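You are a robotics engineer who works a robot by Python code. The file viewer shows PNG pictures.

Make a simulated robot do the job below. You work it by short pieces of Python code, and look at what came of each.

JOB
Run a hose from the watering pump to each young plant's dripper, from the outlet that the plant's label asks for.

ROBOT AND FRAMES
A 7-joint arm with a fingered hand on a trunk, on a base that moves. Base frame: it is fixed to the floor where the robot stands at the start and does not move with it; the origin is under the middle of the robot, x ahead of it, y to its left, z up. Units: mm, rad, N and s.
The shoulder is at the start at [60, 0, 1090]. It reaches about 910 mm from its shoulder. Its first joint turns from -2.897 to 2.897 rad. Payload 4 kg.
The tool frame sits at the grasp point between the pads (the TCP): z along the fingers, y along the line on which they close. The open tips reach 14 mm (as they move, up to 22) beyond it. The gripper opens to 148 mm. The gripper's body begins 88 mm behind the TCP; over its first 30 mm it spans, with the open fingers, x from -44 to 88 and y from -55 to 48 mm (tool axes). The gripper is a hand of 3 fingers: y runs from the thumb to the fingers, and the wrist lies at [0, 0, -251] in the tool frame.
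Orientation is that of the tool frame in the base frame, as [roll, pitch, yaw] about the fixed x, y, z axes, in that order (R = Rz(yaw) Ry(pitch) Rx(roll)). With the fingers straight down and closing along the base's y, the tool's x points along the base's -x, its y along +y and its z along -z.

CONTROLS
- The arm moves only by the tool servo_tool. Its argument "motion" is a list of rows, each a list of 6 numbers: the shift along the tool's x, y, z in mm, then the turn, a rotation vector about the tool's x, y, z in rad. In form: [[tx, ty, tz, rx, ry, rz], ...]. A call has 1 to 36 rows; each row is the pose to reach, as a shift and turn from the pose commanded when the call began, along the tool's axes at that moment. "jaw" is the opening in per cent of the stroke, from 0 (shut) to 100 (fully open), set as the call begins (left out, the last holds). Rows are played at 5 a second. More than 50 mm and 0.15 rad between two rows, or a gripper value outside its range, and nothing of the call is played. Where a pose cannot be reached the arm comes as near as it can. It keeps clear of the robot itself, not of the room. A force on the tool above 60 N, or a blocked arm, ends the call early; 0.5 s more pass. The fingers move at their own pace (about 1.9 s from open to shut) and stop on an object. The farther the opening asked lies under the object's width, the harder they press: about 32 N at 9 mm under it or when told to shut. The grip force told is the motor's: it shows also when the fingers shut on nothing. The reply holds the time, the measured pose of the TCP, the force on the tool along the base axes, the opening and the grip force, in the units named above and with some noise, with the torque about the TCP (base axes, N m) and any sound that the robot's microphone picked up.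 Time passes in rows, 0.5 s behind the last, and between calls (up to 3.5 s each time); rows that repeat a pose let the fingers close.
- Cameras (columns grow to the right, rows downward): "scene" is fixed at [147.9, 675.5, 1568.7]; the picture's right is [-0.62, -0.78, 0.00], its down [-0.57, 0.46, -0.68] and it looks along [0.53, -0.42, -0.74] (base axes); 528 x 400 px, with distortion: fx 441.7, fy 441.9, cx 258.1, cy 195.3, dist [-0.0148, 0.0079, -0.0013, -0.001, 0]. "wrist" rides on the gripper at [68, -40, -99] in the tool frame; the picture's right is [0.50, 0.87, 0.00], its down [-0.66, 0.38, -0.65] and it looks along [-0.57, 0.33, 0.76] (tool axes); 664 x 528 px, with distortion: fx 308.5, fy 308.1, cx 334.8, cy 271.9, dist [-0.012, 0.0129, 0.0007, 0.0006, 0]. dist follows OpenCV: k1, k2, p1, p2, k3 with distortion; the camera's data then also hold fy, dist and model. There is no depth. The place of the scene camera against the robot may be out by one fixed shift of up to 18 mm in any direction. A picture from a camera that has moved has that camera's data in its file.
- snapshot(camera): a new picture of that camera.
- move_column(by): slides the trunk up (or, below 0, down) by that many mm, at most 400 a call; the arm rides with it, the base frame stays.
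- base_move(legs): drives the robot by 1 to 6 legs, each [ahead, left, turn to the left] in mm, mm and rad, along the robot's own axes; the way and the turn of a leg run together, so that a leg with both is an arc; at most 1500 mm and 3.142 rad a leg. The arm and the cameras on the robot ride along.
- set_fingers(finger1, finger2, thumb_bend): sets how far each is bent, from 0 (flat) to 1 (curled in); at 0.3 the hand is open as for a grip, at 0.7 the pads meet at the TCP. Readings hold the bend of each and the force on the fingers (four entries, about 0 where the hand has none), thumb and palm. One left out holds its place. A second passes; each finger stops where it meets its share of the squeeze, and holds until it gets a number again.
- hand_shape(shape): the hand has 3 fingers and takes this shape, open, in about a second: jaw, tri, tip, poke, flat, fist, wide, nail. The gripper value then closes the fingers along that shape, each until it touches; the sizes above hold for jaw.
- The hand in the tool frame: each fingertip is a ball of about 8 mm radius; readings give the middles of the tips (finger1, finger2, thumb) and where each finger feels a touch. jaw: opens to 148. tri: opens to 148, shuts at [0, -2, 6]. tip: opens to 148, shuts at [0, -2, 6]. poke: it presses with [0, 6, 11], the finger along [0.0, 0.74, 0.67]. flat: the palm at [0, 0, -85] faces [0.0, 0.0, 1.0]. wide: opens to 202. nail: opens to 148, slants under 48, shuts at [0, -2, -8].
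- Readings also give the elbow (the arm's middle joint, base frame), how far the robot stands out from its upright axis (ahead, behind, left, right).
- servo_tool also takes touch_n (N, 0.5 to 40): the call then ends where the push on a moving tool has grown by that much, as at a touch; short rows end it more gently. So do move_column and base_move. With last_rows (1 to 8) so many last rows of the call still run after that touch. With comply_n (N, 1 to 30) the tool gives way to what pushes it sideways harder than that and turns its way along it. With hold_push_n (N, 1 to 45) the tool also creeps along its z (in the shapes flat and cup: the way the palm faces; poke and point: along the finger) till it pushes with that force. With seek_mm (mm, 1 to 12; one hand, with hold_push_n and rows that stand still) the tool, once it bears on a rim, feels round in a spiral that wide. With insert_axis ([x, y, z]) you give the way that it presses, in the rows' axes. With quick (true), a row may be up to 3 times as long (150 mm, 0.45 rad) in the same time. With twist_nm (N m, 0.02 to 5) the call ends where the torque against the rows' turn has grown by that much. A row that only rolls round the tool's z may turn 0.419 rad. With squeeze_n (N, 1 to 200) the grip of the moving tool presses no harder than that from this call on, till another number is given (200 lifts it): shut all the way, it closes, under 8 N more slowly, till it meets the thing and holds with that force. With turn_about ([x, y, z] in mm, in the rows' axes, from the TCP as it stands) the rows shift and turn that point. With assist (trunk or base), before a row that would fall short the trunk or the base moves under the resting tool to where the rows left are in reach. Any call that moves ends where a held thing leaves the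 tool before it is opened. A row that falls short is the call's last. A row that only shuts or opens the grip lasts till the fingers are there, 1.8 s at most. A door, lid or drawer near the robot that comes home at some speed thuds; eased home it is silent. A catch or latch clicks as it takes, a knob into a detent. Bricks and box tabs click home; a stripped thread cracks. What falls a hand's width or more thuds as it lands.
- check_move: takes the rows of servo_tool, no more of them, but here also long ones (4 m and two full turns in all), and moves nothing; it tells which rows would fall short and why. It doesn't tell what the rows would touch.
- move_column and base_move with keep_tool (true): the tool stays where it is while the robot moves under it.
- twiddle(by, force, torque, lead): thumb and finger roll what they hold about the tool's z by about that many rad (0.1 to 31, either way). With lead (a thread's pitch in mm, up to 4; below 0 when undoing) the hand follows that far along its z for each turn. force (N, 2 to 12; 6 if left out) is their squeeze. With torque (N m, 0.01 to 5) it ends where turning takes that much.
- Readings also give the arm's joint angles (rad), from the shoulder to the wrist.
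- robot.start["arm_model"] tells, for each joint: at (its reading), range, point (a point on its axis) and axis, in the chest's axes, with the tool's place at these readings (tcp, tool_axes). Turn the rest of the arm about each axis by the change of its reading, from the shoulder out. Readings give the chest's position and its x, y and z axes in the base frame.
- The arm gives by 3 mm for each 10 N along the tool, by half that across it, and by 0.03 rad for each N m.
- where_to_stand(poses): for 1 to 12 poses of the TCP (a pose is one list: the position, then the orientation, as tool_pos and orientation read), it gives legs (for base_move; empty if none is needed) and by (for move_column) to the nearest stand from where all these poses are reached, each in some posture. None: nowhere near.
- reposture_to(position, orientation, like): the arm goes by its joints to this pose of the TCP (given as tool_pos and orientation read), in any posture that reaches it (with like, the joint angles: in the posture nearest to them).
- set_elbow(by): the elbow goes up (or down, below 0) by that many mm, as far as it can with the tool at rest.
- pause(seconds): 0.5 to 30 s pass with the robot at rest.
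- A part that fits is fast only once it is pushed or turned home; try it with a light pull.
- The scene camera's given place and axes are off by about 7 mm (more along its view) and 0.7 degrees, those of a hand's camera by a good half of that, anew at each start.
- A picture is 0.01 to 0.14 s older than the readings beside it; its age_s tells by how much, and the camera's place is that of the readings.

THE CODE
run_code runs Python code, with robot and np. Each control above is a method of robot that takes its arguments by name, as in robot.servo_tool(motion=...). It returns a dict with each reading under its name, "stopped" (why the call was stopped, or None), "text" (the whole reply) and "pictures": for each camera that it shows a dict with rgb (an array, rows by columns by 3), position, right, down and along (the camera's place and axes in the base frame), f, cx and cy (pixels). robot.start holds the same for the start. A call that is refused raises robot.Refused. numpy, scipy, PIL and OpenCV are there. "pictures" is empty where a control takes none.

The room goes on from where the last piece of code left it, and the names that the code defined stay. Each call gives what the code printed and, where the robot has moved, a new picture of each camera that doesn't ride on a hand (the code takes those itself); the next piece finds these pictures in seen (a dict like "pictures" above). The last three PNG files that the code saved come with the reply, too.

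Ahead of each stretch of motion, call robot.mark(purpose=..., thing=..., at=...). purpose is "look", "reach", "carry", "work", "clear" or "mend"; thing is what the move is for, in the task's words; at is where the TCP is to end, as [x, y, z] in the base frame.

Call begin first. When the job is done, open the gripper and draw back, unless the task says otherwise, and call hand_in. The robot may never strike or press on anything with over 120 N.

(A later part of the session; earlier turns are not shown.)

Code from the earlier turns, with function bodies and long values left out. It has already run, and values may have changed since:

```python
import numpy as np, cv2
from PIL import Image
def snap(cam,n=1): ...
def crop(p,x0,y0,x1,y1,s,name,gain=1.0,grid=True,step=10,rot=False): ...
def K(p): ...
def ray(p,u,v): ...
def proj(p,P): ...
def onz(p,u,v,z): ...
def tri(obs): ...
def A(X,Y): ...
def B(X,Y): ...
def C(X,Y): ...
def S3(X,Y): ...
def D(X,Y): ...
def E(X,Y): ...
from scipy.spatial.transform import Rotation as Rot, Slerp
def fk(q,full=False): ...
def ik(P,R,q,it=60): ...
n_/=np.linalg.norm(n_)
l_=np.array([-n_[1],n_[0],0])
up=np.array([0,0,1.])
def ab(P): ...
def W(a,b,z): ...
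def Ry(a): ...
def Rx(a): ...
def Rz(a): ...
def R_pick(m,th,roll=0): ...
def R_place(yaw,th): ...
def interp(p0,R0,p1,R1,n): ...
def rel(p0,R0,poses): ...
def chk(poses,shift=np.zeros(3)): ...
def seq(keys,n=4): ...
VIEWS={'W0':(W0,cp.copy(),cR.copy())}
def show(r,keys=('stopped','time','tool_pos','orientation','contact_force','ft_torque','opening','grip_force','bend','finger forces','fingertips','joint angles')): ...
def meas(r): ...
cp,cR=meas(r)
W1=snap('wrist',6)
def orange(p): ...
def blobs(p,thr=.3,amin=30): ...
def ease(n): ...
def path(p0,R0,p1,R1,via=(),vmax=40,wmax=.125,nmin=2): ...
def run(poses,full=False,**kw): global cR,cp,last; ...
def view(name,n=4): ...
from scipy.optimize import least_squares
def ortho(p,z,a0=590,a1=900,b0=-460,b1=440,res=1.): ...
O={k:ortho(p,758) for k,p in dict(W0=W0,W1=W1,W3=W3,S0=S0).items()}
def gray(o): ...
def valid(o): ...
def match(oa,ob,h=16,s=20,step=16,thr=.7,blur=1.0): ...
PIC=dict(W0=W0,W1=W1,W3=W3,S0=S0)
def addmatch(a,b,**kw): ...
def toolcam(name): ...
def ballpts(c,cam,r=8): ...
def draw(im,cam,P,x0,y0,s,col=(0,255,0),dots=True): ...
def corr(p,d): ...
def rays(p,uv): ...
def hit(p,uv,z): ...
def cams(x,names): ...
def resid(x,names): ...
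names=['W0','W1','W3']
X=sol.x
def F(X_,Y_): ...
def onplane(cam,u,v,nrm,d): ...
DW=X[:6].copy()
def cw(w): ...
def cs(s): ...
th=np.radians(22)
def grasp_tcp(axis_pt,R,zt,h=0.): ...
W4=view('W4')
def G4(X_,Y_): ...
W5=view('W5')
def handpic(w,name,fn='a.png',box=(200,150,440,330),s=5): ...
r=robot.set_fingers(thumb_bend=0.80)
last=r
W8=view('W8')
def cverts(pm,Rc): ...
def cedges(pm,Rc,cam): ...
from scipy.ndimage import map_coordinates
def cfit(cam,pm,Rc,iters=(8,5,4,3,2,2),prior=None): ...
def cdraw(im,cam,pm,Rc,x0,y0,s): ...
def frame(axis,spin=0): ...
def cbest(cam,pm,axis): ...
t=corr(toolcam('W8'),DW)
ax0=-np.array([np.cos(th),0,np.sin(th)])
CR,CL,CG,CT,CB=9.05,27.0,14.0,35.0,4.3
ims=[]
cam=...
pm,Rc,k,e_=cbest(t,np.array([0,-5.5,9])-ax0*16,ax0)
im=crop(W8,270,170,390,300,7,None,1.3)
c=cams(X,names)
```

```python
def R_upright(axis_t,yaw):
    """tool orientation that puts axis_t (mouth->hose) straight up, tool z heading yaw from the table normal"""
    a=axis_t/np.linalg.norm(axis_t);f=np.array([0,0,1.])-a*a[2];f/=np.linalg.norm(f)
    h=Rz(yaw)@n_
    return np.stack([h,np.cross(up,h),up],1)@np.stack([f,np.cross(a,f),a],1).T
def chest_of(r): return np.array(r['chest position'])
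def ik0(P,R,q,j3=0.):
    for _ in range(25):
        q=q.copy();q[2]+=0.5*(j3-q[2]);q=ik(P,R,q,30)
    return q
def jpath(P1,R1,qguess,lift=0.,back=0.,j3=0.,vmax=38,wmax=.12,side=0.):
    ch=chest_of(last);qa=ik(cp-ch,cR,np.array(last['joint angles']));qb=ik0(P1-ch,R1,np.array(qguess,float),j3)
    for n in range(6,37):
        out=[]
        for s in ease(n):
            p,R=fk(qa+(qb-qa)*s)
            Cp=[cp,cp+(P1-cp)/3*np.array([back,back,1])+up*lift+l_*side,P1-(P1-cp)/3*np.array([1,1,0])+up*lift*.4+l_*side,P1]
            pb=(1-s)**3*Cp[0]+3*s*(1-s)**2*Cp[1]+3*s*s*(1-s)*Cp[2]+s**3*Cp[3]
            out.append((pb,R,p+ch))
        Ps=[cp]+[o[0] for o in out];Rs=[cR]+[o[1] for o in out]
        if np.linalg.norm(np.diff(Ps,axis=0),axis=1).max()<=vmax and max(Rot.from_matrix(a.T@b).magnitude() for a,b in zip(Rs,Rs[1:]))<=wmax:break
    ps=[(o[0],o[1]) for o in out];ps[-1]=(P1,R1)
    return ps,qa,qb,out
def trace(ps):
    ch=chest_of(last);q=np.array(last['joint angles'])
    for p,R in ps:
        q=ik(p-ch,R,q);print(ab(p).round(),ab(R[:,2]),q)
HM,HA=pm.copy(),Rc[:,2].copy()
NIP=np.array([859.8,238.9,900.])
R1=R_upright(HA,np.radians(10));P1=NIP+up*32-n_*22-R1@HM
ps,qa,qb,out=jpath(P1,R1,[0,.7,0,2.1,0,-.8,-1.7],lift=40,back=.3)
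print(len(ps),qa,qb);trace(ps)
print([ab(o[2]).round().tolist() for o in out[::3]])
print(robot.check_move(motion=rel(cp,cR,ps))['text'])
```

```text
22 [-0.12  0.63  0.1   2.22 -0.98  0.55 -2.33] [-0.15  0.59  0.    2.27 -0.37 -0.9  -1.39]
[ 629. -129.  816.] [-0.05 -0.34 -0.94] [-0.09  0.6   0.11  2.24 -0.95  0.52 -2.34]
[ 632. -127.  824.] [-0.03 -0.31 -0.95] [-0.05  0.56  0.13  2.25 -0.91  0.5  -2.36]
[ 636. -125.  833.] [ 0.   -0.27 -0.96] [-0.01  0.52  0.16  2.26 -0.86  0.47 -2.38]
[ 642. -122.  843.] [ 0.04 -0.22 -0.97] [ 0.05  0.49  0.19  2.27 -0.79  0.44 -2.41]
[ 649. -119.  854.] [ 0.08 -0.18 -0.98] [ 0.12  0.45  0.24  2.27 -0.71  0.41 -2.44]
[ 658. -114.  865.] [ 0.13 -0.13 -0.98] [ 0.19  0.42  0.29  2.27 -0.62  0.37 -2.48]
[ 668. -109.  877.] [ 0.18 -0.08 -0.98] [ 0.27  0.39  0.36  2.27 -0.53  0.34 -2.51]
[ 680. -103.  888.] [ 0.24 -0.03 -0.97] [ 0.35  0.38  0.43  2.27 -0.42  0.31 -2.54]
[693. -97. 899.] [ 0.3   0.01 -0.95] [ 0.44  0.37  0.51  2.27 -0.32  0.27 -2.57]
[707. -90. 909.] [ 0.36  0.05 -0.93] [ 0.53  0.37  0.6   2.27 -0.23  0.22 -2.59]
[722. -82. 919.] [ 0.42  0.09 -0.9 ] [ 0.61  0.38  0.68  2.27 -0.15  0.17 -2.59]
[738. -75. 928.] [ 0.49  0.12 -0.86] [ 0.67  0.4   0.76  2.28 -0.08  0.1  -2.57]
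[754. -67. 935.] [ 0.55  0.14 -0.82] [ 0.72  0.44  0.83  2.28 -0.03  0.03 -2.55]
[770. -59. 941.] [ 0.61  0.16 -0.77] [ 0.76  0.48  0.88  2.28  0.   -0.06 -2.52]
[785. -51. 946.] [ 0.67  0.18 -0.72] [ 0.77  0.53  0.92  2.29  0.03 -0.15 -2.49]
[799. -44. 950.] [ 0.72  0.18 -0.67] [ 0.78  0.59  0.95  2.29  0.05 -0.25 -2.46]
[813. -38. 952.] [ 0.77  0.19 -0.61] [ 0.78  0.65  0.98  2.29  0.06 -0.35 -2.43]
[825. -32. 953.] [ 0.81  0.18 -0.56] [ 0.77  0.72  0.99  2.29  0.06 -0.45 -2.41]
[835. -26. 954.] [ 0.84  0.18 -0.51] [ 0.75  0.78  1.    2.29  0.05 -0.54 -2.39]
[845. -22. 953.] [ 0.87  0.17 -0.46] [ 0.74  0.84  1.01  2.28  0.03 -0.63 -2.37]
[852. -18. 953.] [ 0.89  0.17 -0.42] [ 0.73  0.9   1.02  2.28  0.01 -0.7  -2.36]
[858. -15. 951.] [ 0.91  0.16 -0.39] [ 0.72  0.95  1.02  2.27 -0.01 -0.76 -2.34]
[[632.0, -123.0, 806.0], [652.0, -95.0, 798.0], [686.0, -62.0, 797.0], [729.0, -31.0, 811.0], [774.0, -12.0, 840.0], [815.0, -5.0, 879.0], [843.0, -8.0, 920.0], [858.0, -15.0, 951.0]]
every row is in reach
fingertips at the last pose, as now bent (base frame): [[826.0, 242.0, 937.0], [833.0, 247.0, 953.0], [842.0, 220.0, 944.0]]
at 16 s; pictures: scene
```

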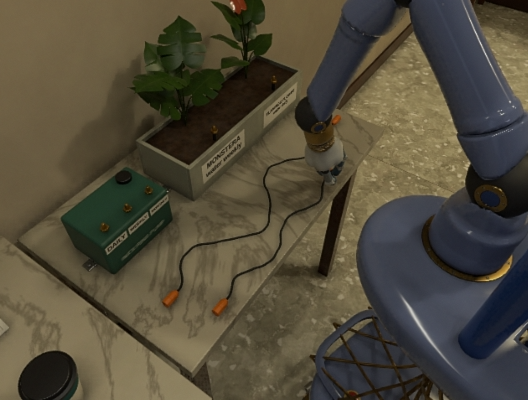

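```python
def jpath(P1,R1,qguess,zc=(0.,0.),rc=(.2,.8),j3=0.,vmax=38,wmax=.12,nmin=6):
    """wrist, base joints even; shoulder and elbow set so that height and reach follow cubic Beziers (zc: extra heights, rc: shares of the reach)"""
    ch=chest_of(last);qa=ik(cp-ch,cR,np.array(last['joint angles']));qb=ik0(P1-ch,R1,np.array(qguess,float),j3)
    sh_=ch+np.array([60,0,0.]);rad=lambda p:np.linalg.norm((p-sh_)[:2])
    z0,z1,r0,r1=cp[2],P1[2],rad(cp),rad(P1)
    bz=lambda s,c:(1-s)**3*c[0]+3*s*(1-s)**2*c[1]+3*s*s*(1-s)*c[2]+s**3*c[3]
    for n in range(nmin,37):
        ps=[];qs=[]
        for s in ease(n):
            q=qa+(qb-qa)*s;zd=bz(s,[z0,z0+zc[0],z1+zc[1],z1]);rd=bz(s,[r0,r0+(r1-r0)*rc[0],r0+(r1-r0)*rc[1],r1])
            for _ in range(8):
                def g(q):p=fk(q)[0]+ch;return np.array([p[2]-zd,rad(p)-rd])
                e=g(q)
                if np.abs(e).max()<.05:break
                J=np.stack([(g(q+np.eye(7)[i]*1e-4)-e)/1e-4 for i in(1,3)],1);q[[1,3]]-=np.clip(np.linalg.solve(J,e),-.2,.2)
            p,R=fk(q);ps.append((p+ch,R));qs.append(q)
        ps[-1]=(P1,R1);Ps=[cp]+[o[0] for o in ps];Rs=[cR]+[o[1] for o in ps]
        if np.linalg.norm(np.diff(Ps,axis=0),axis=1).max()<=vmax and max(Rot.from_matrix(a.T@b).magnitude() for a,b in zip(Rs,Rs[1:]))<=wmax:break
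    ps=[(p,Rot.from_matrix(R).as_matrix()) for p,R in ps]
    return ps,qs
ps,qs=jpath(P1,R1,[0,.7,0,2.1,0,-.8,-1.7],zc=(100,10),rc=(.15,.75))
for (p,R),q in zip(ps,qs):print(ab(p).round(),ab(R[:,2]),q)
ck=robot.check_move(motion=rel(cp,cR,ps))['text'];print(ck)
if ck.startswith('every row'):
    r=run(ps)
    W9=view('W9');S9=snap('scene',6)
    crop(W9,0,0,664,528,2,'a.png',1.3,step=50);crop(S9,120,60,360,340,4,'b.png',1.3,step=20)
```

```text
[ 632. -124.  816.] [-0.03 -0.35 -0.94] [-0.12  0.6   0.1   2.24 -0.96  0.51 -2.31]
[ 638. -117.  825.] [ 0.01 -0.32 -0.95] [-0.12  0.55  0.09  2.26 -0.94  0.47 -2.28]
[ 645. -109.  834.] [ 0.06 -0.29 -0.96] [-0.12  0.51  0.09  2.28 -0.92  0.42 -2.25]
[ 653. -100.  845.] [ 0.11 -0.25 -0.96] [-0.12  0.47  0.09  2.3  -0.9   0.36 -2.21]
[663. -90. 855.] [ 0.17 -0.21 -0.96] [-0.13  0.43  0.08  2.32 -0.87  0.3  -2.17]
[674. -80. 867.] [ 0.24 -0.17 -0.96] [-0.13  0.39  0.08  2.34 -0.85  0.24 -2.13]
[685. -69. 878.] [ 0.3  -0.12 -0.95] [-0.13  0.35  0.07  2.35 -0.82  0.17 -2.08]
[698. -58. 888.] [ 0.37 -0.08 -0.93] [-0.13  0.33  0.07  2.37 -0.79  0.09 -2.04]
[711. -48. 899.] [ 0.43 -0.04 -0.9 ] [-0.13  0.31  0.06  2.37 -0.75  0.02 -1.99]
[724. -38. 908.] [ 0.49  0.01 -0.87] [-0.13  0.3   0.06  2.38 -0.72 -0.06 -1.94]
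[738. -30. 917.] [ 0.55  0.04 -0.84] [-0.14  0.3   0.05  2.38 -0.69 -0.14 -1.89]
[752. -22. 925.] [ 0.6   0.08 -0.8 ] [-0.14  0.31  0.05  2.37 -0.66 -0.22 -1.83]
[766. -16. 932.] [ 0.65  0.11 -0.76] [-0.14  0.32  0.04  2.37 -0.62 -0.3  -1.78]
[780. -11. 938.] [ 0.69  0.13 -0.71] [-0.14  0.34  0.04  2.36 -0.59 -0.37 -1.73]
[793.  -8. 943.] [ 0.73  0.15 -0.67] [-0.14  0.37  0.03  2.35 -0.56 -0.45 -1.68]
[805.  -6. 947.] [ 0.76  0.17 -0.62] [-0.14  0.4   0.03  2.34 -0.53 -0.52 -1.64]
[816.  -5. 949.] [ 0.8   0.17 -0.58] [-0.14  0.43  0.02  2.33 -0.5  -0.59 -1.59]
[826.  -6. 951.] [ 0.82  0.18 -0.54] [-0.15  0.46  0.02  2.32 -0.47 -0.66 -1.55]
[835.  -7. 952.] [ 0.85  0.18 -0.5 ] [-0.15  0.49  0.01  2.31 -0.45 -0.72 -1.51]
[843.  -9. 953.] [ 0.87  0.18 -0.47] [-0.15  0.52  0.01  2.29 -0.42 -0.78 -1.47]
[849. -11. 953.] [ 0.88  0.17 -0.44] [-0.15  0.54  0.01  2.28 -0.4  -0.83 -1.44]
[854. -13. 952.] [ 0.9   0.17 -0.41] [-0.15  0.57  0.    2.28 -0.38 -0.87 -1.41]
[858. -15. 951.] [ 0.91  0.16 -0.39] [-0.15  0.59  0.    2.27 -0.37 -0.9  -1.39]
every row is in reach
fingertips at the last pose, as now bent (base frame): [[826.0, 242.0, 937.0], [833.0, 247.0, 953.0], [842.0, 220.0, 944.0]]
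time: 21.0
tool_pos: [826.9, 234.5, 950.3]
orientation: [2.978, 1.159, -2.857]
contact_force: [0.1, -0.3, -0.1]
ft_torque: [-0.02, -0.02, 0.0]
opening: 12.6
grip_force: 17.7
bend: [0.67, 0.67, 0.67]
finger forces: [9.2, 8.7, 0.1, 0.0, 17.6, 0.0]
fingertips: [[8.9, 7.0, 7.9], [-8.4, 9.4, 8.4], [0.2, -19.0, 9.7]]
touch: [[11.2, 1.4, 16.8], [-8.8, 5.2, 8.3], [0.2, -13.4, 9.8]]
joint angles: [-0.035, 0.599, 0.136, 2.26, -0.339, -0.867, -1.475]
joints allow a turn about the tool's z of: [6.283, -3.491]
meas-cmd [ 0.49  2.56 -1.17] [-0.37  0.3  -0.08]
at 21 s; pictures: scene, a.png, b.png
```

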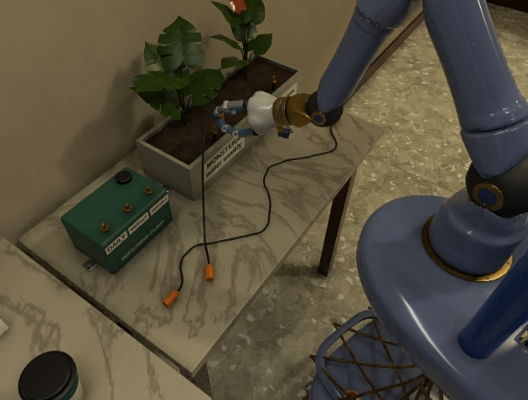

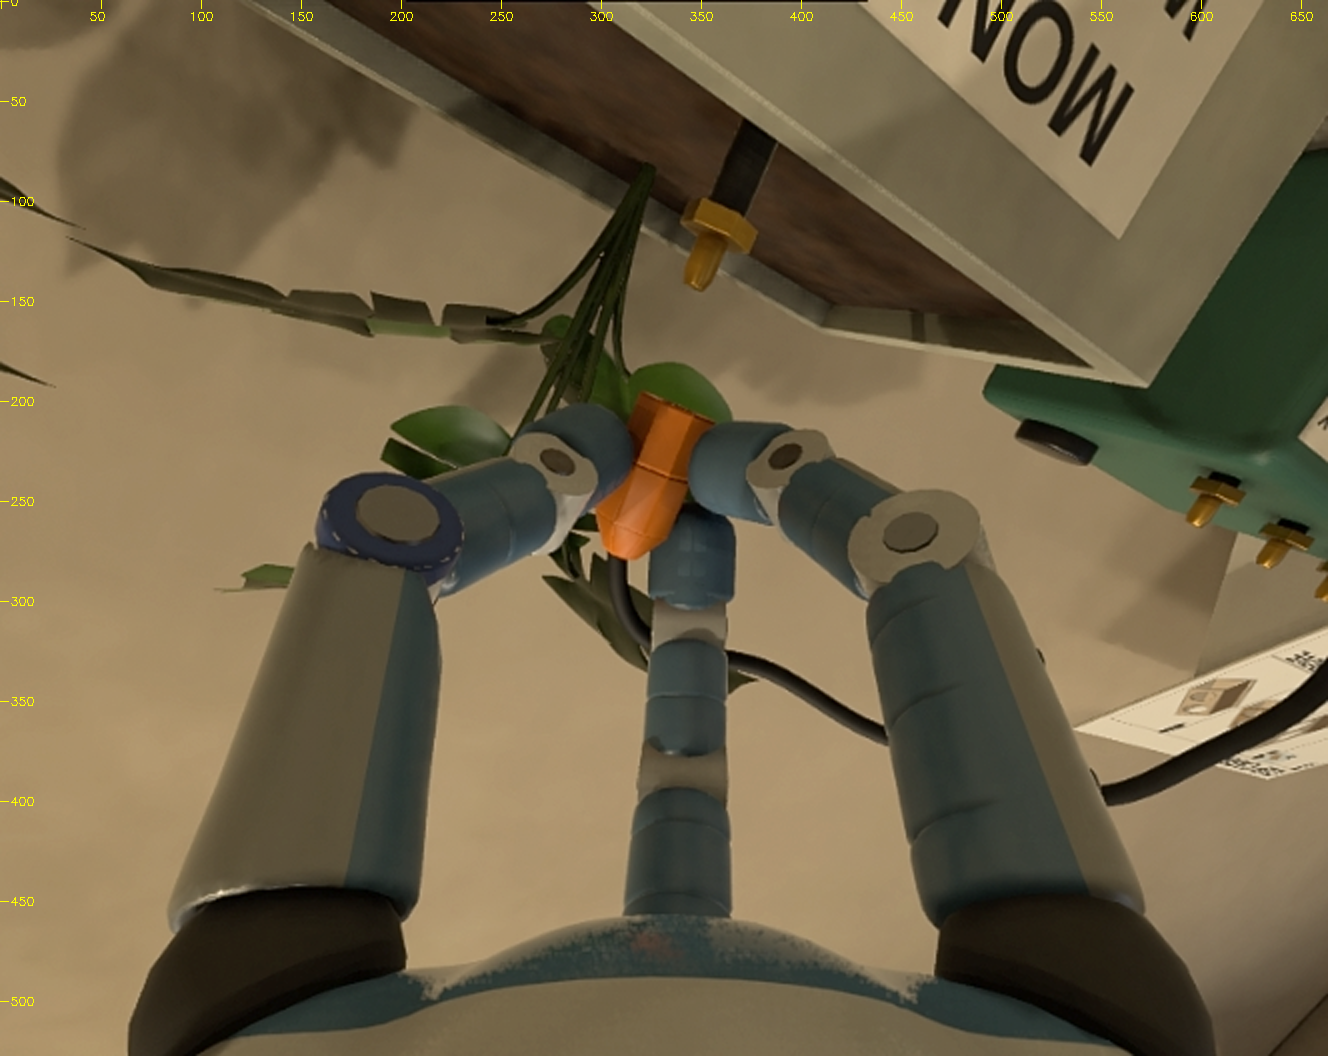

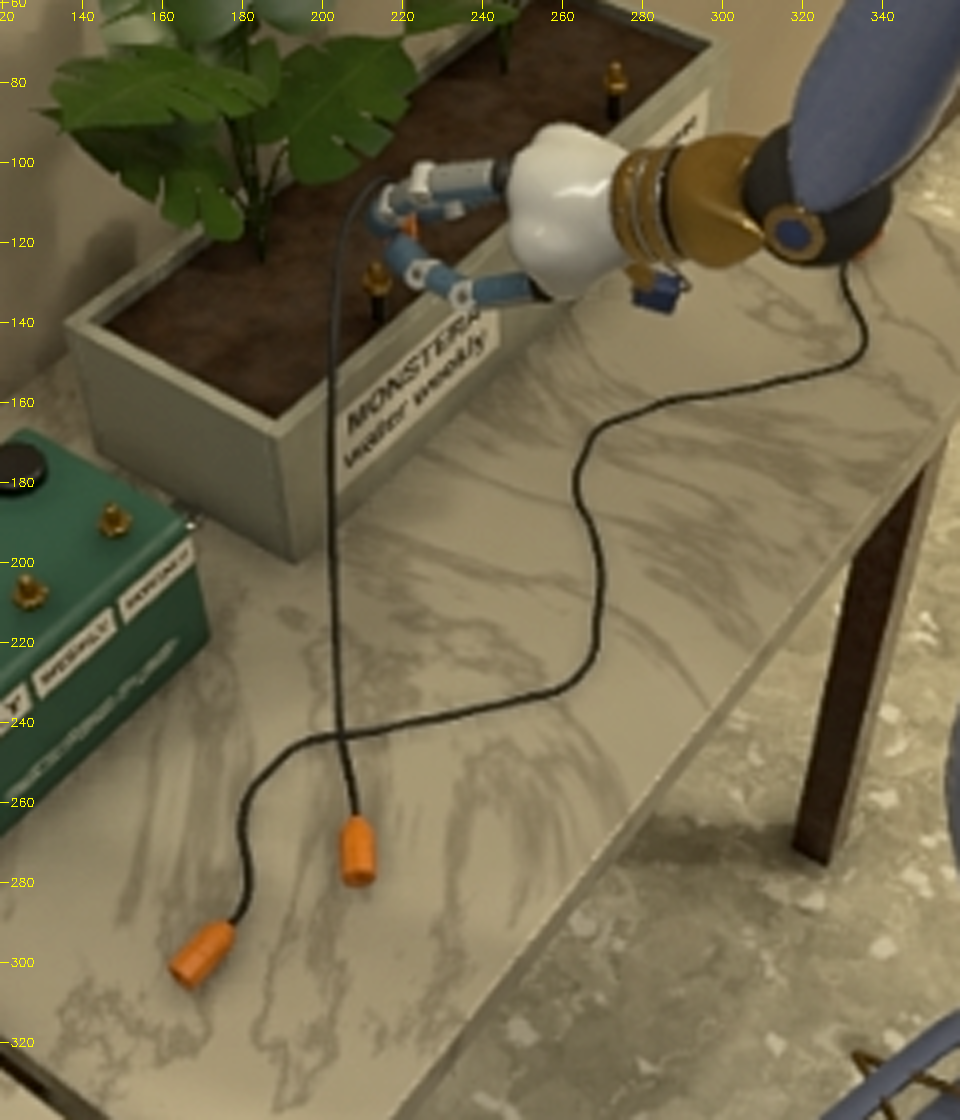

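```python
crop(W9,320,80,400,160,12,'a.png',1.3)
t=corr(toolcam('W9'),DW)
pm,Rc,k,e_=cbest(t,HM,HA);print(pm,Rc[:,2],k,e_)
im=crop(W9,280,185,380,290,9,None,1.4);im2=im.copy();cdraw(im2,t,pm,Rc,280,185,9);Image.fromarray(np.hstack([im,im2])).save('b.png')
for c_ in last['fingertips']:
    d=np.array(c_)-pm;s=d@Rc[:,2];print(s,np.linalg.norm(d-s*Rc[:,2]),d-s*Rc[:,2])
crop(W9,580,225,664,310,11,'c.png',1.4)
```

```text
[12.87 -8.28 21.12] [-0.89  0.11 -0.44] 61 0.2896337604055986
10.992873768185861 17.413161504392473 [ 5.85 14.07 -8.42]
26.48710185976784 15.00621608373572 [ 2.39 14.77 -1.16]
15.119160483572891 13.313589599194174 [  0.83 -12.38  -4.82]
at 21 s; pictures: a.png, b.png, c.png
```

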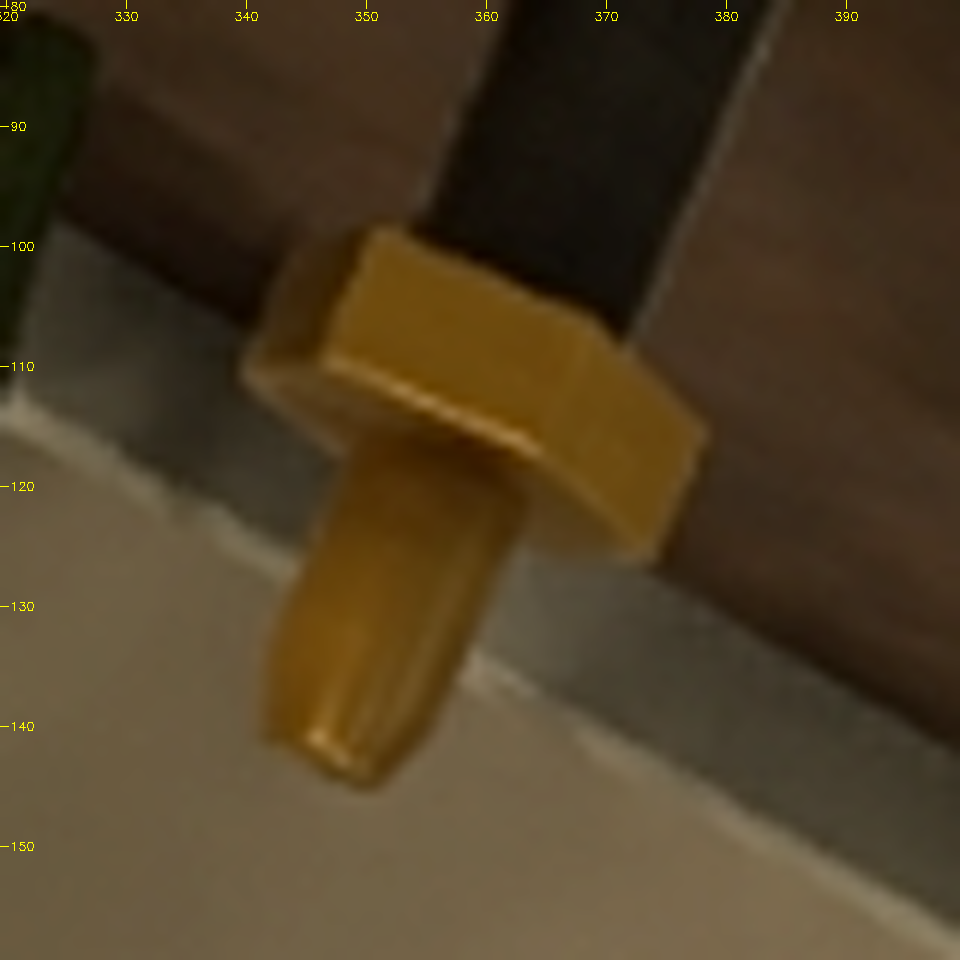

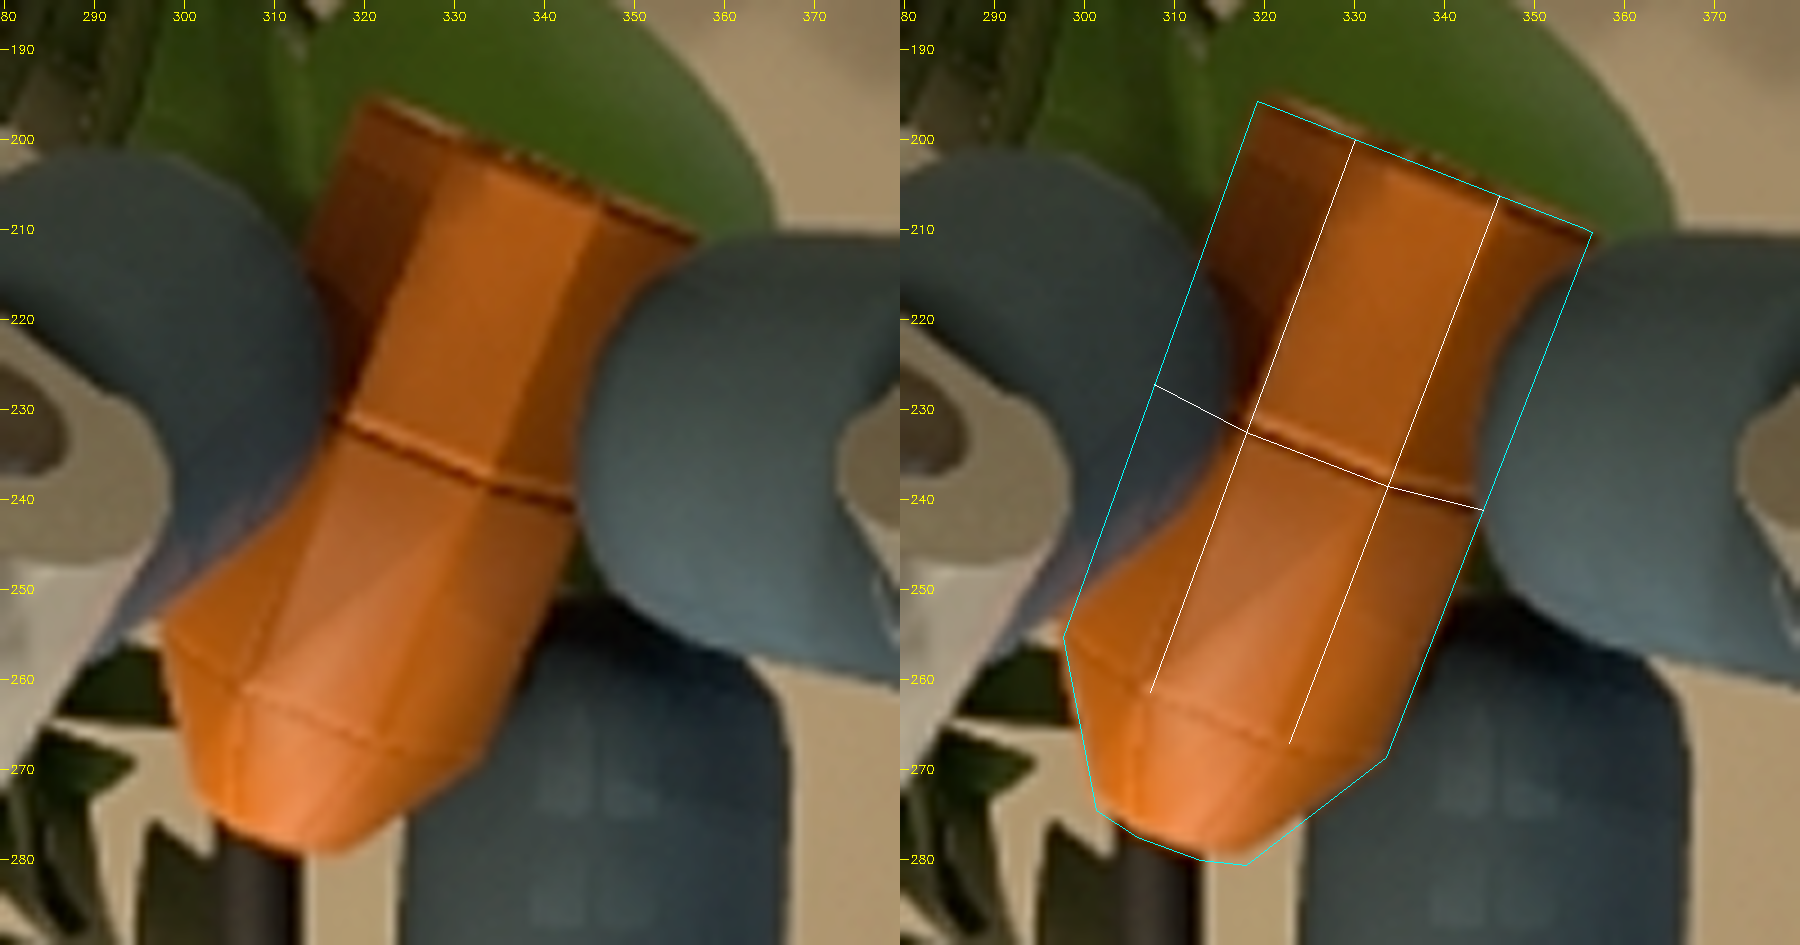

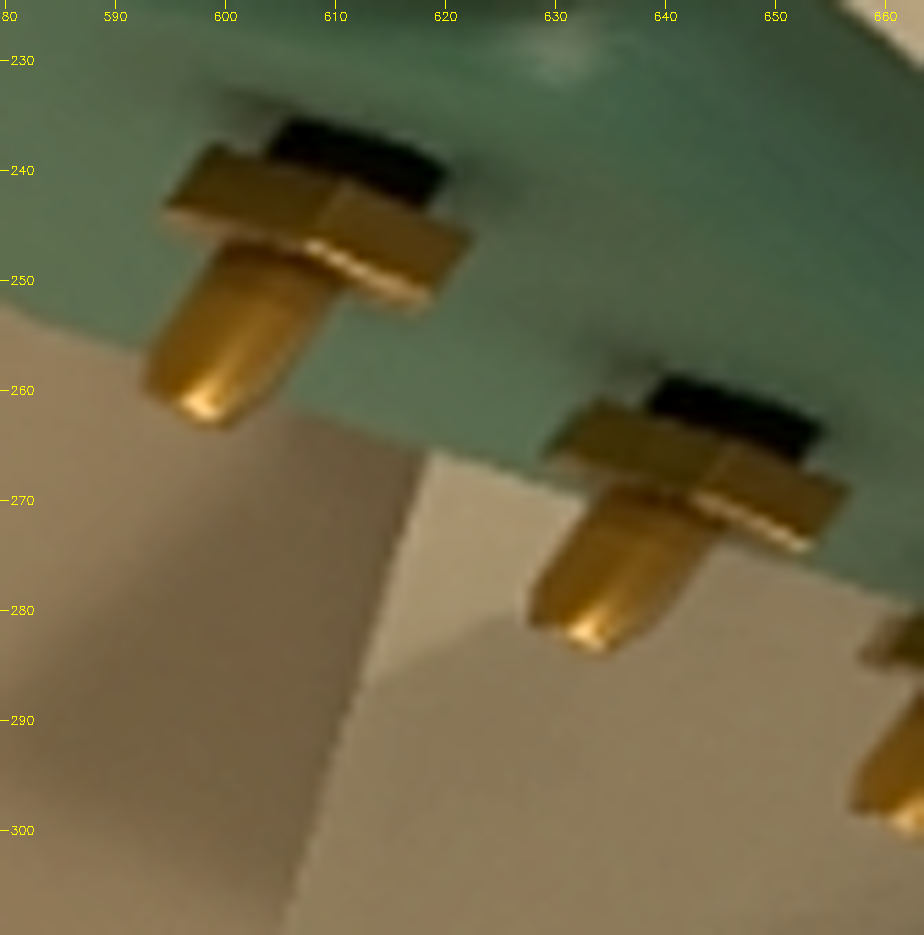

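```python
def H9(X_,Y_): return (320+X_/12-.5,80+Y_/12-.5)
c=cams(X,names);c9=cw(W9)
for k,o in dict(hexmid=[(c['W0'],359.3,389),(c['W1'],395.5,314.5),(c['S0'],*B(170,568)),(c9,*H9(473,405))],tip=[(c['W0'],359.9,396),(c['W1'],396.8,322),(c['S0'],*B(169,534)),(c9,*H9(322,757))]).items():
    P,e_=tri(o);print(k,P,ab(P),e_, 'S0+W9',ab(tri(o[2:])[0]),'W1+W9',ab(tri([o[1],o[3]])[0]))
def ona(cam,u,v,a): return ab(onplane(cam,u,v,n_,a))
for k,xy in dict(tip=(322,757),hextop=(446,468),hexbot=(500,341),hl=(242,375),hr=(650,560),sl=(350,450),sr=(530,510),tl=(265,735),tr=(378,787)).items():print(k,ona(c9,*H9(*xy),892.5))
print('cam',ab(c9['position']))
def H9c(X_,Y_): return (580+X_/11-.5,225+Y_/11-.5)
for k,o in dict(monthly_tip=[(c['S0'],*A(783,291)),(c9,*H9c(185,408))],weekly_tip=[(c['S0'],*A(611,434)),(c9,*H9c(570,635))],monthly_hex=[(c['S0'],*A(790,325)),(c9,*H9c(318,226))],weekly_hex=[(c['S0'],*A(620,470)),(c9,*H9c(698,476))]).items():
    P,e_=tri(o);print(k,ab(P),e_)
mp,mR=meas(last);print('mouth',ab(mp+mR@pm),ab(mR@Rc[:,2]))
crop(W5,270,180,370,285,9,'a.png',1.4)
```

```text
hexmid [858.56 238.33 886.72] [890.84 -18.09 886.72] [1.9, 0.7, 2.4, 3.9] S0+W9 [890.89 -17.02 888.21] W1+W9 [884.58 -21.41 892.15]
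tip [858.27 238.11 901.21] [890.5  -18.21 901.21] [1.3, 0.5, 2.1, 3.0] S0+W9 [890.43 -17.5  902.18] W1+W9 [886.89 -20.5  904.6 ]
tip [892.5  -18.37 903.82]
hextop [892.5  -18.35 892.68]
hexbot [892.5  -18.36 887.93]
hl [892.5  -26.98 893.53]
hr [892.5   -9.27 891.75]
sl [892.5  -22.08 893.86]
sr [892.5  -14.6  892.43]
tl [892.5  -20.81 904.11]
tr [892.5 -15.8 903.8]
cam [748.73 -68.44 924.55]
monthly_tip [891.   206.93 889.72] [3.5, 3.5]
weekly_tip [891.15 268.28 889.63] [3.5, 3.5]
monthly_hex [891.27 207.21 875.78] [2.9, 2.9]
weekly_hex [891.24 268.93 875.55] [3.1, 3.1]
mouth [874.57 -17.5  929.63] [-0.05  0.04  1.  ]
at 21 s; pictures: a.png
```

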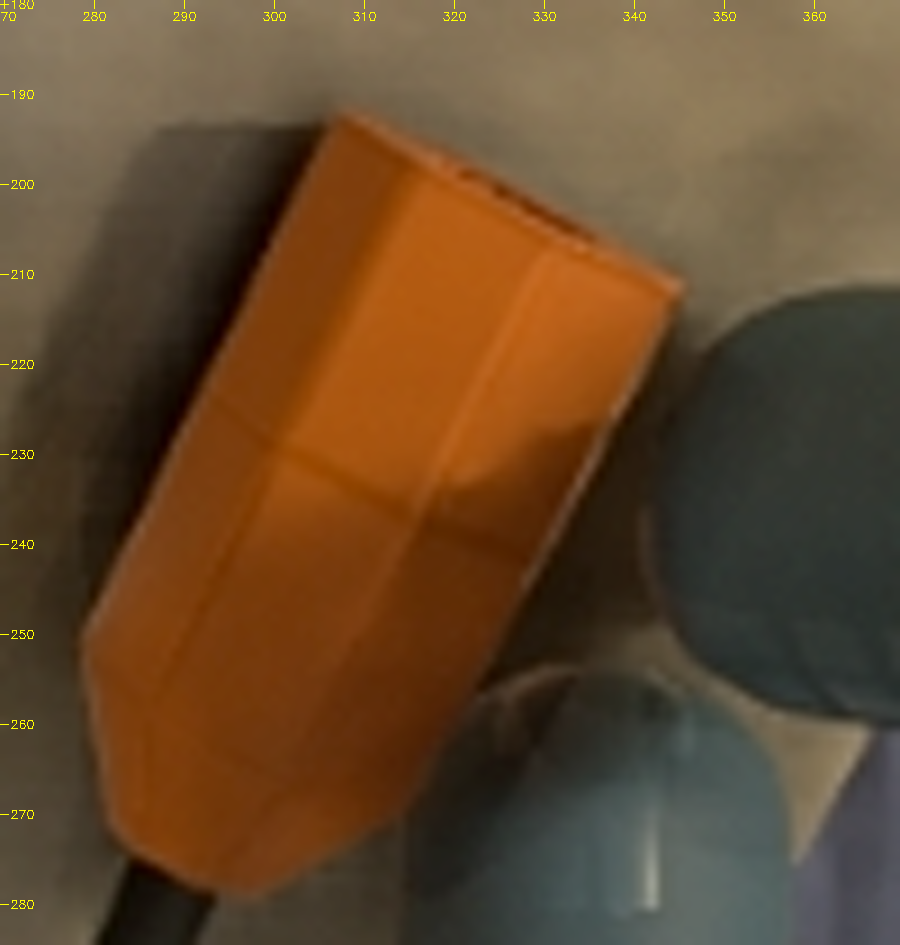

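```python
def warp(p,P):
    sh_=P.shape[:2];Q=P.reshape(-1,3)-p['position'];zc=Q@p['along'];x=Q@p['right']/zc;y=Q@p['down']/zc
    k1,k2,p1,p2,k3=p['dist'];r2=x*x+y*y;f=1+k1*r2+k2*r2*r2
    u=p['f']*(x*f+2*p1*x*y+p2*(r2+2*x*x))+p['cx'];v=p['fy']*(y*f+p1*(r2+2*y*y)+2*p2*x*y)+p['cy']
    u[(zc<10)|(r2>2.2)]=-99
    return cv2.remap(p['rgb'],u.reshape(sh_).astype('f4'),v.reshape(sh_).astype('f4'),cv2.INTER_CUBIC)
def front(p,a=864.,b1=340,b0=-420,z1=900,z0=750,res=.5):
    zz,bb=np.meshgrid(np.arange(z1,z0,-res),np.arange(b1,b0,-res),indexing='ij')
    return warp(p,a*n_+bb[...,None]*l_+zz[...,None]*up)
c=cams(X,names);c['W9']=cw(W9)
FO={k:front(c[k]) for k in('W0','W1','W9','S0')}
Image.fromarray(np.clip(np.vstack(list(FO.values()))*1.4,0,255).astype(np.uint8)).save('a.png')
crop(W9,480,90,664,260,6,'b.png',1.4)
crop(W1,420,250,520,370,9,'c.png',1.4)
```

```text
at 21 s; pictures: a.png, b.png, c.png
```

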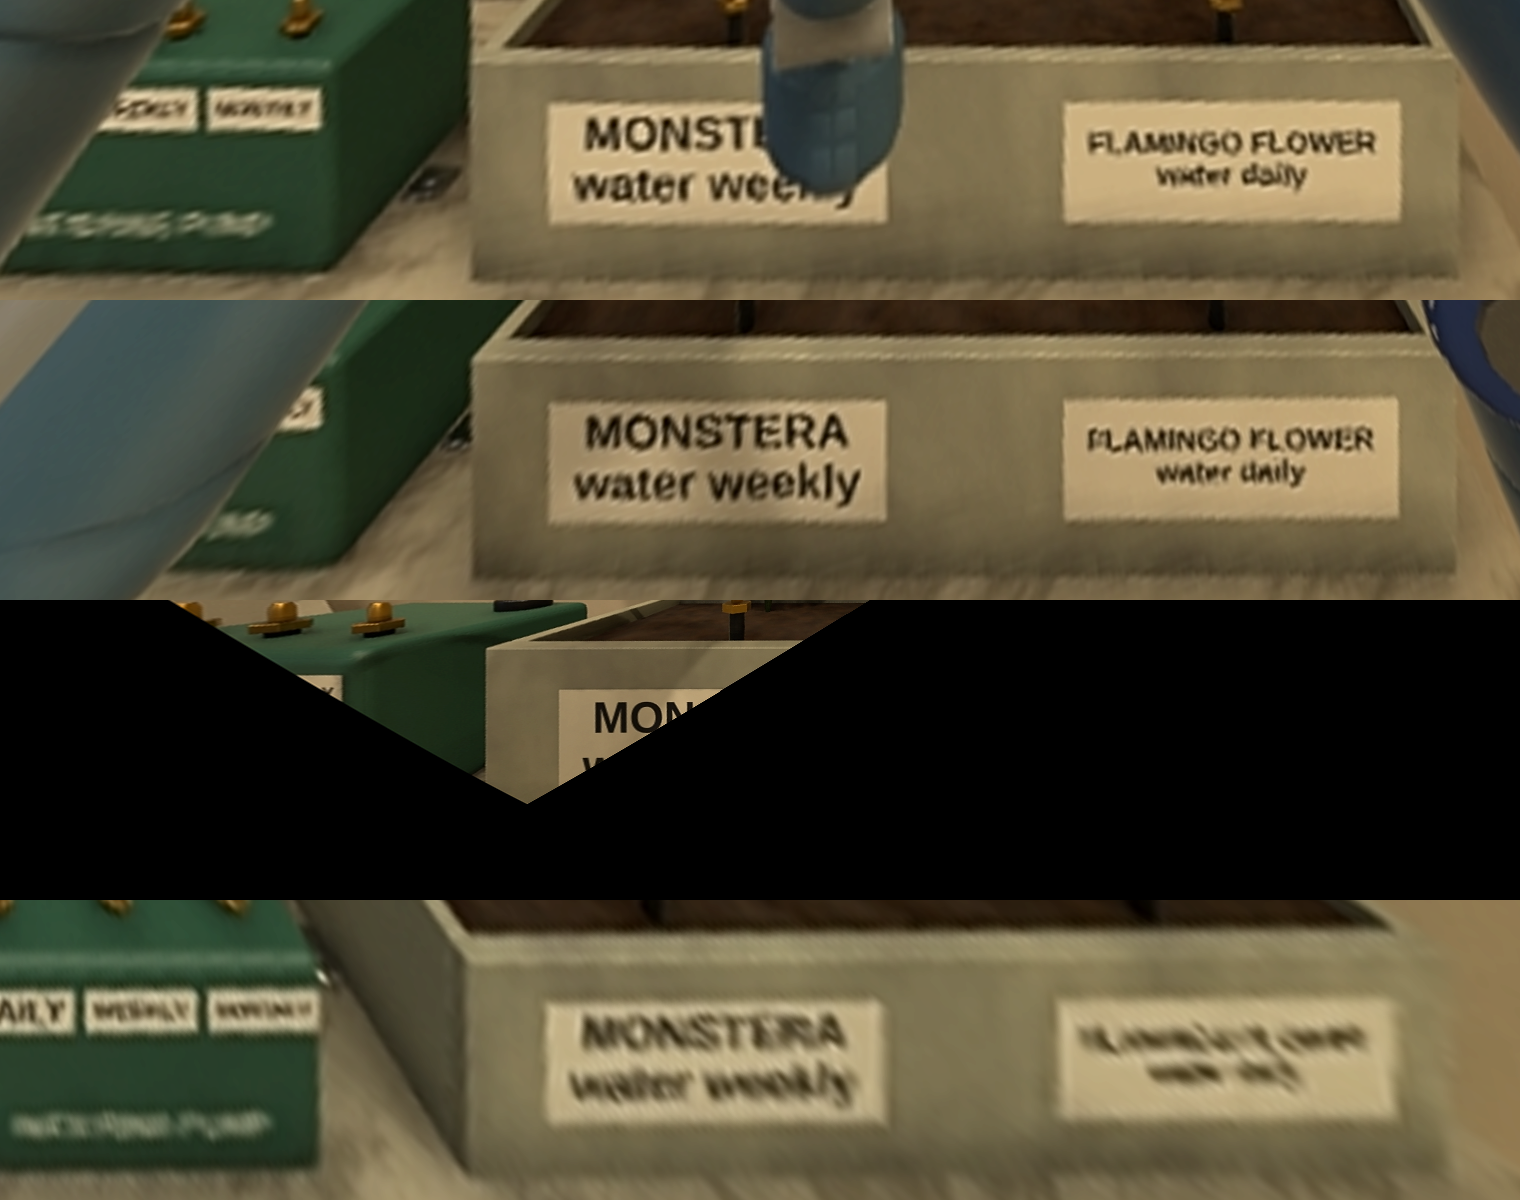

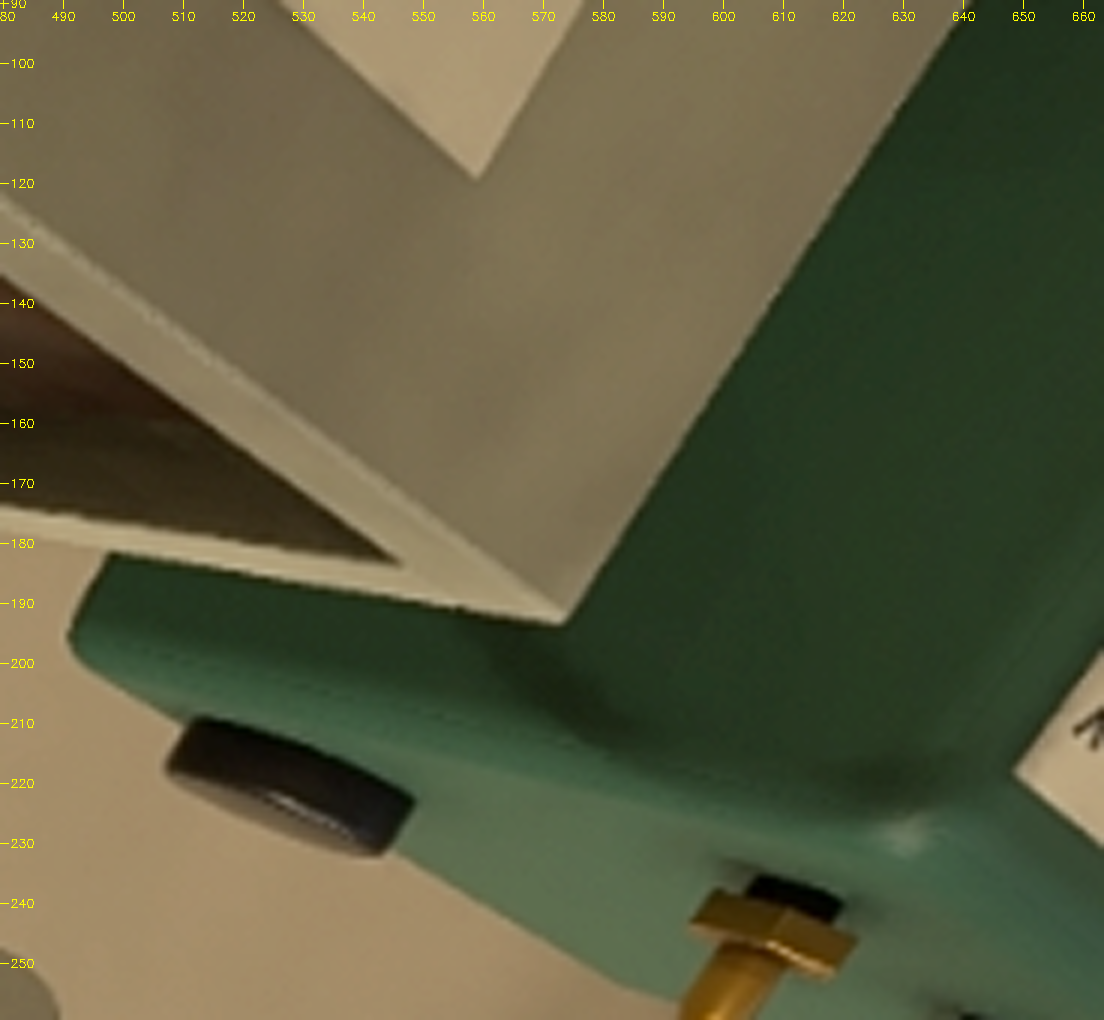

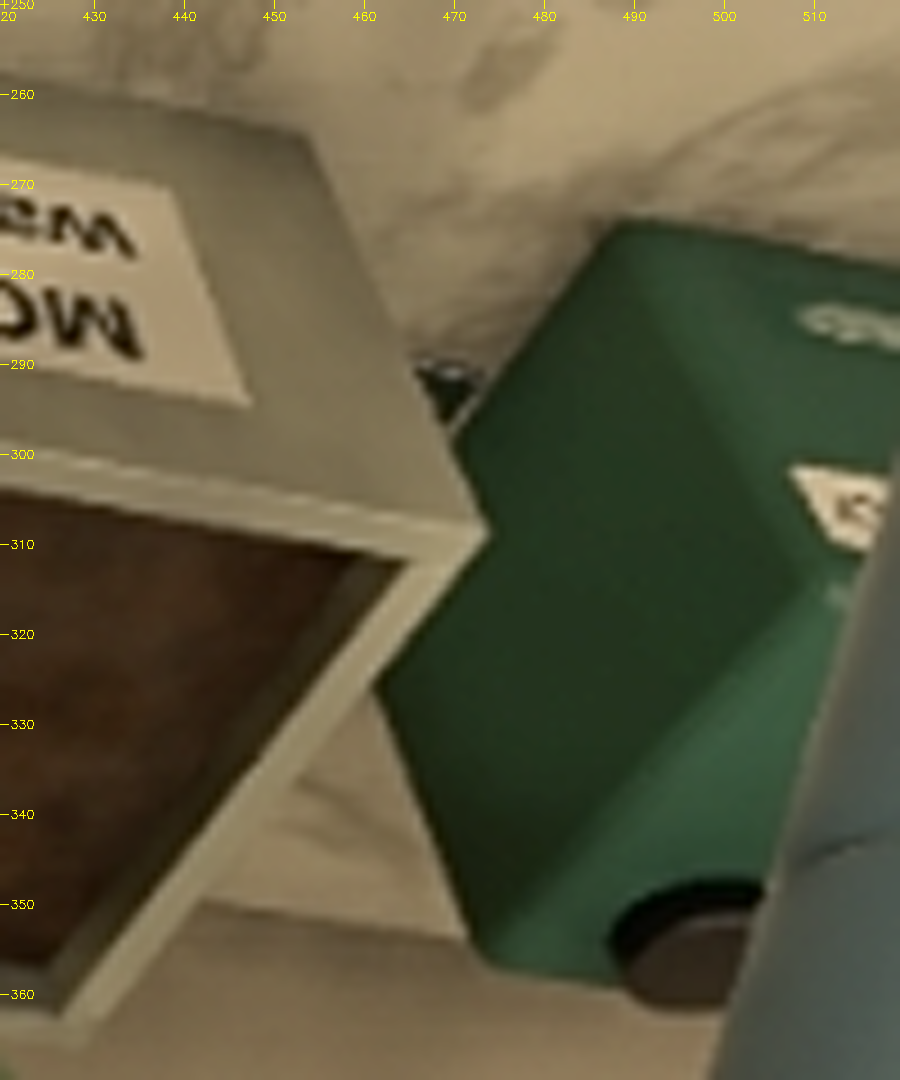

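```python
def fo(k,x,y):
    y-={'W0':0,'W1':300,'W9':600,'S0':900}[k]
    return (k,*proj(c[k],W(864,340-(x-.5)*.5,900-(y-.5)*.5)))
PTS={'M_TL':[fo('W0',549,102.5),fo('W1',549,403),fo('W9',559,689.5),fo('S0',545,1001)],
'M_BL':[fo('W0',549,222),fo('W1',549,521),fo('S0',545,1122)],'M_BR':[fo('W0',888,224),fo('W1',887,521),fo('S0',886,1123)],
'F_TL':[fo('W0',1064,102),fo('W1',1064,401),fo('S0',1056,997)],'F_BR':[fo('W0',1401,220),fo('W1',1398,518),fo('S0',1398,1119)],
'P_TL':[fo('W0',472,62),fo('W1',472,360),fo('W9',486,649),fo('S0',465,962)],
'Mo_TR':[fo('W0',321,89),fo('W1',321,391),fo('W9',342,676),fo('S0',319,991)],
'mon_hex':[('W0',359.3,389),('W1',395.5,314.5),('S0',*B(170,568)),('W9',*H9(473,405))],
'mon_tip':[('W0',359.9,396),('W1',396.8,322),('S0',*B(169,534)),('W9',*H9(322,757))],
'monthly_hex':[('S0',*A(790,325)),('W9',*H9c(318,226)),('W0',*C(1164,708))],
'weekly_hex':[('S0',*A(620,470)),('W9',*H9c(698,476)),('W0',*C(1268,721))],
'rim_in':[('S0',*A(1112,115)),('W9',480+403/6-.5,90+565/6-.5),('W1',420+412/9-.5,250+561/9-.5),('W0',*C(975,662))],
'cap':[('S0',*A(587,208)),('W9',480+277/6-.5,90+810/6-.5),('W0',*C(1102,770))]}
PIC.update(W4=W4,W5=W5,W9=W9)
O['W4']=ortho(W4,758)
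try: addmatch('W3','W4',h=12,step=8,s=8)
except Exception as e: print(e)
def BA(names,x_init=None):
    nx=13+6*len(names);x0=np.zeros(nx);x0[12]=761
    if x_init is not None:x0[:min(nx,len(x_init))]=x_init[:nx]
    c0=cams(x0,names);keys=list(PTS)
    P0=np.array([tri([(c0[k],u,v) for k,u,v in PTS[n]])[0] for n in keys])
    def f(z):
        x=z[:nx];c=cams(x,names);res=[resid(x,names),[(x[12]-761)/.5]]
        for n,P in zip(keys,z[nx:].reshape(-1,3)):
            for k,u,v in PTS[n]:res.append((proj(c[k],P)-[u,v])/.45)
        return np.concatenate(res)
    so=least_squares(f,np.r_[x0,P0.ravel()],loss='soft_l1',x_scale='jac');x=so.x[:nx]
    sd=np.sqrt(np.diag(np.linalg.inv(so.jac.T@so.jac)))
    print('wrist',x[:3],np.degrees(x[3:6]),sd[:3]);print('scene',x[6:9],np.degrees(x[9:12]));print('table',x[12]);print(names);print(x[13:].reshape(-1,6)*[1,1,1,57,57,57])
    c=cams(x,names);out={}
    for n,P,s in zip(keys,so.x[nx:].reshape(-1,3),sd[nx:].reshape(-1,3)):
        out[n]=P;print(n,ab(P),s,[round(float(np.linalg.norm(proj(c[k],P)-[u,v])),1) for k,u,v in PTS[n]])
    return x,c,out
names=['W0','W1','W3','W4','W9']
X2,c2,PP=BA(names,X)
```

```text
W3 W4 61 [-0.66  0.26] [1.99 0.73]
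wrist [ 0.1   1.13 -5.04] [ 0.03 -0.18 -0.32] [0.42 0.67 0.58]
scene [-4.21 -6.97 -1.52] [-0.74  0.49 -0.65]
table 761.1945243854752
['W0', 'W1', 'W3', 'W4', 'W9']
[[ 0.88  1.41  1.76 -0.06  0.02 -0.08]
 [-0.61  0.12  0.07  0.   -0.03 -0.  ]
 [ 0.18  0.34  0.3  -0.   -0.04  0.13]
 [-0.07  0.07 -0.35  0.   -0.01 -0.01]
 [ 0.21 -0.29 -0.31  0.04  0.05 -0.01]]
M_TL [866.17  66.79 851.05] [0.85 1.11 0.65] [0.3, 0.1, 0.1, 0.2]
M_BL [866.33  67.   791.28] [1.15 1.13 1.17] [0.1, 0.1, 0.1]
M_BR [ 865.57 -103.56  791.25] [1.33 0.94 1.42] [0.2, 0.3, 0.1]
F_TL [ 866.62 -192.42  851.03] [1.54 0.85 1.44] [0.1, 0.2, 0.3]
F_BR [ 865.34 -361.06  792.61] [1.95 0.99 1.82] [0.3, 0.3, 0.1]
P_TL [866.79 106.24 872.1 ] [0.85 1.15 0.61] [0.4, 0.1, 0.1, 0.5]
Mo_TR [865.9  181.   858.32] [0.9  1.19 0.66] [0.2, 0.3, 0.1, 0.2]
mon_hex [892.71 -17.97 888.52] [1.09 0.83 0.62] [0.4, 0.1, 0.4, 0.1]
mon_tip [893.1  -17.87 902.44] [1.21 0.9  0.62] [0.0, 0.4, 0.4, 0.0]
monthly_hex [890.72 208.84 876.7 ] [0.96 1.33 0.69] [0.3, 0.0, 0.3]
weekly_hex [890.61 270.84 876.7 ] [1.05 1.4  0.76] [0.2, 0.1, 0.6]
rim_in [876.34  95.52 872.68] [0.87 1.19 0.61] [0.6, 0.1, 0.8, 0.3]
cap [964.45 210.31 878.78] [1.16 1.61 0.81] [0.4, 0.2, 1.0]
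at 21 s; pictures: none, as the robot has not moved
```

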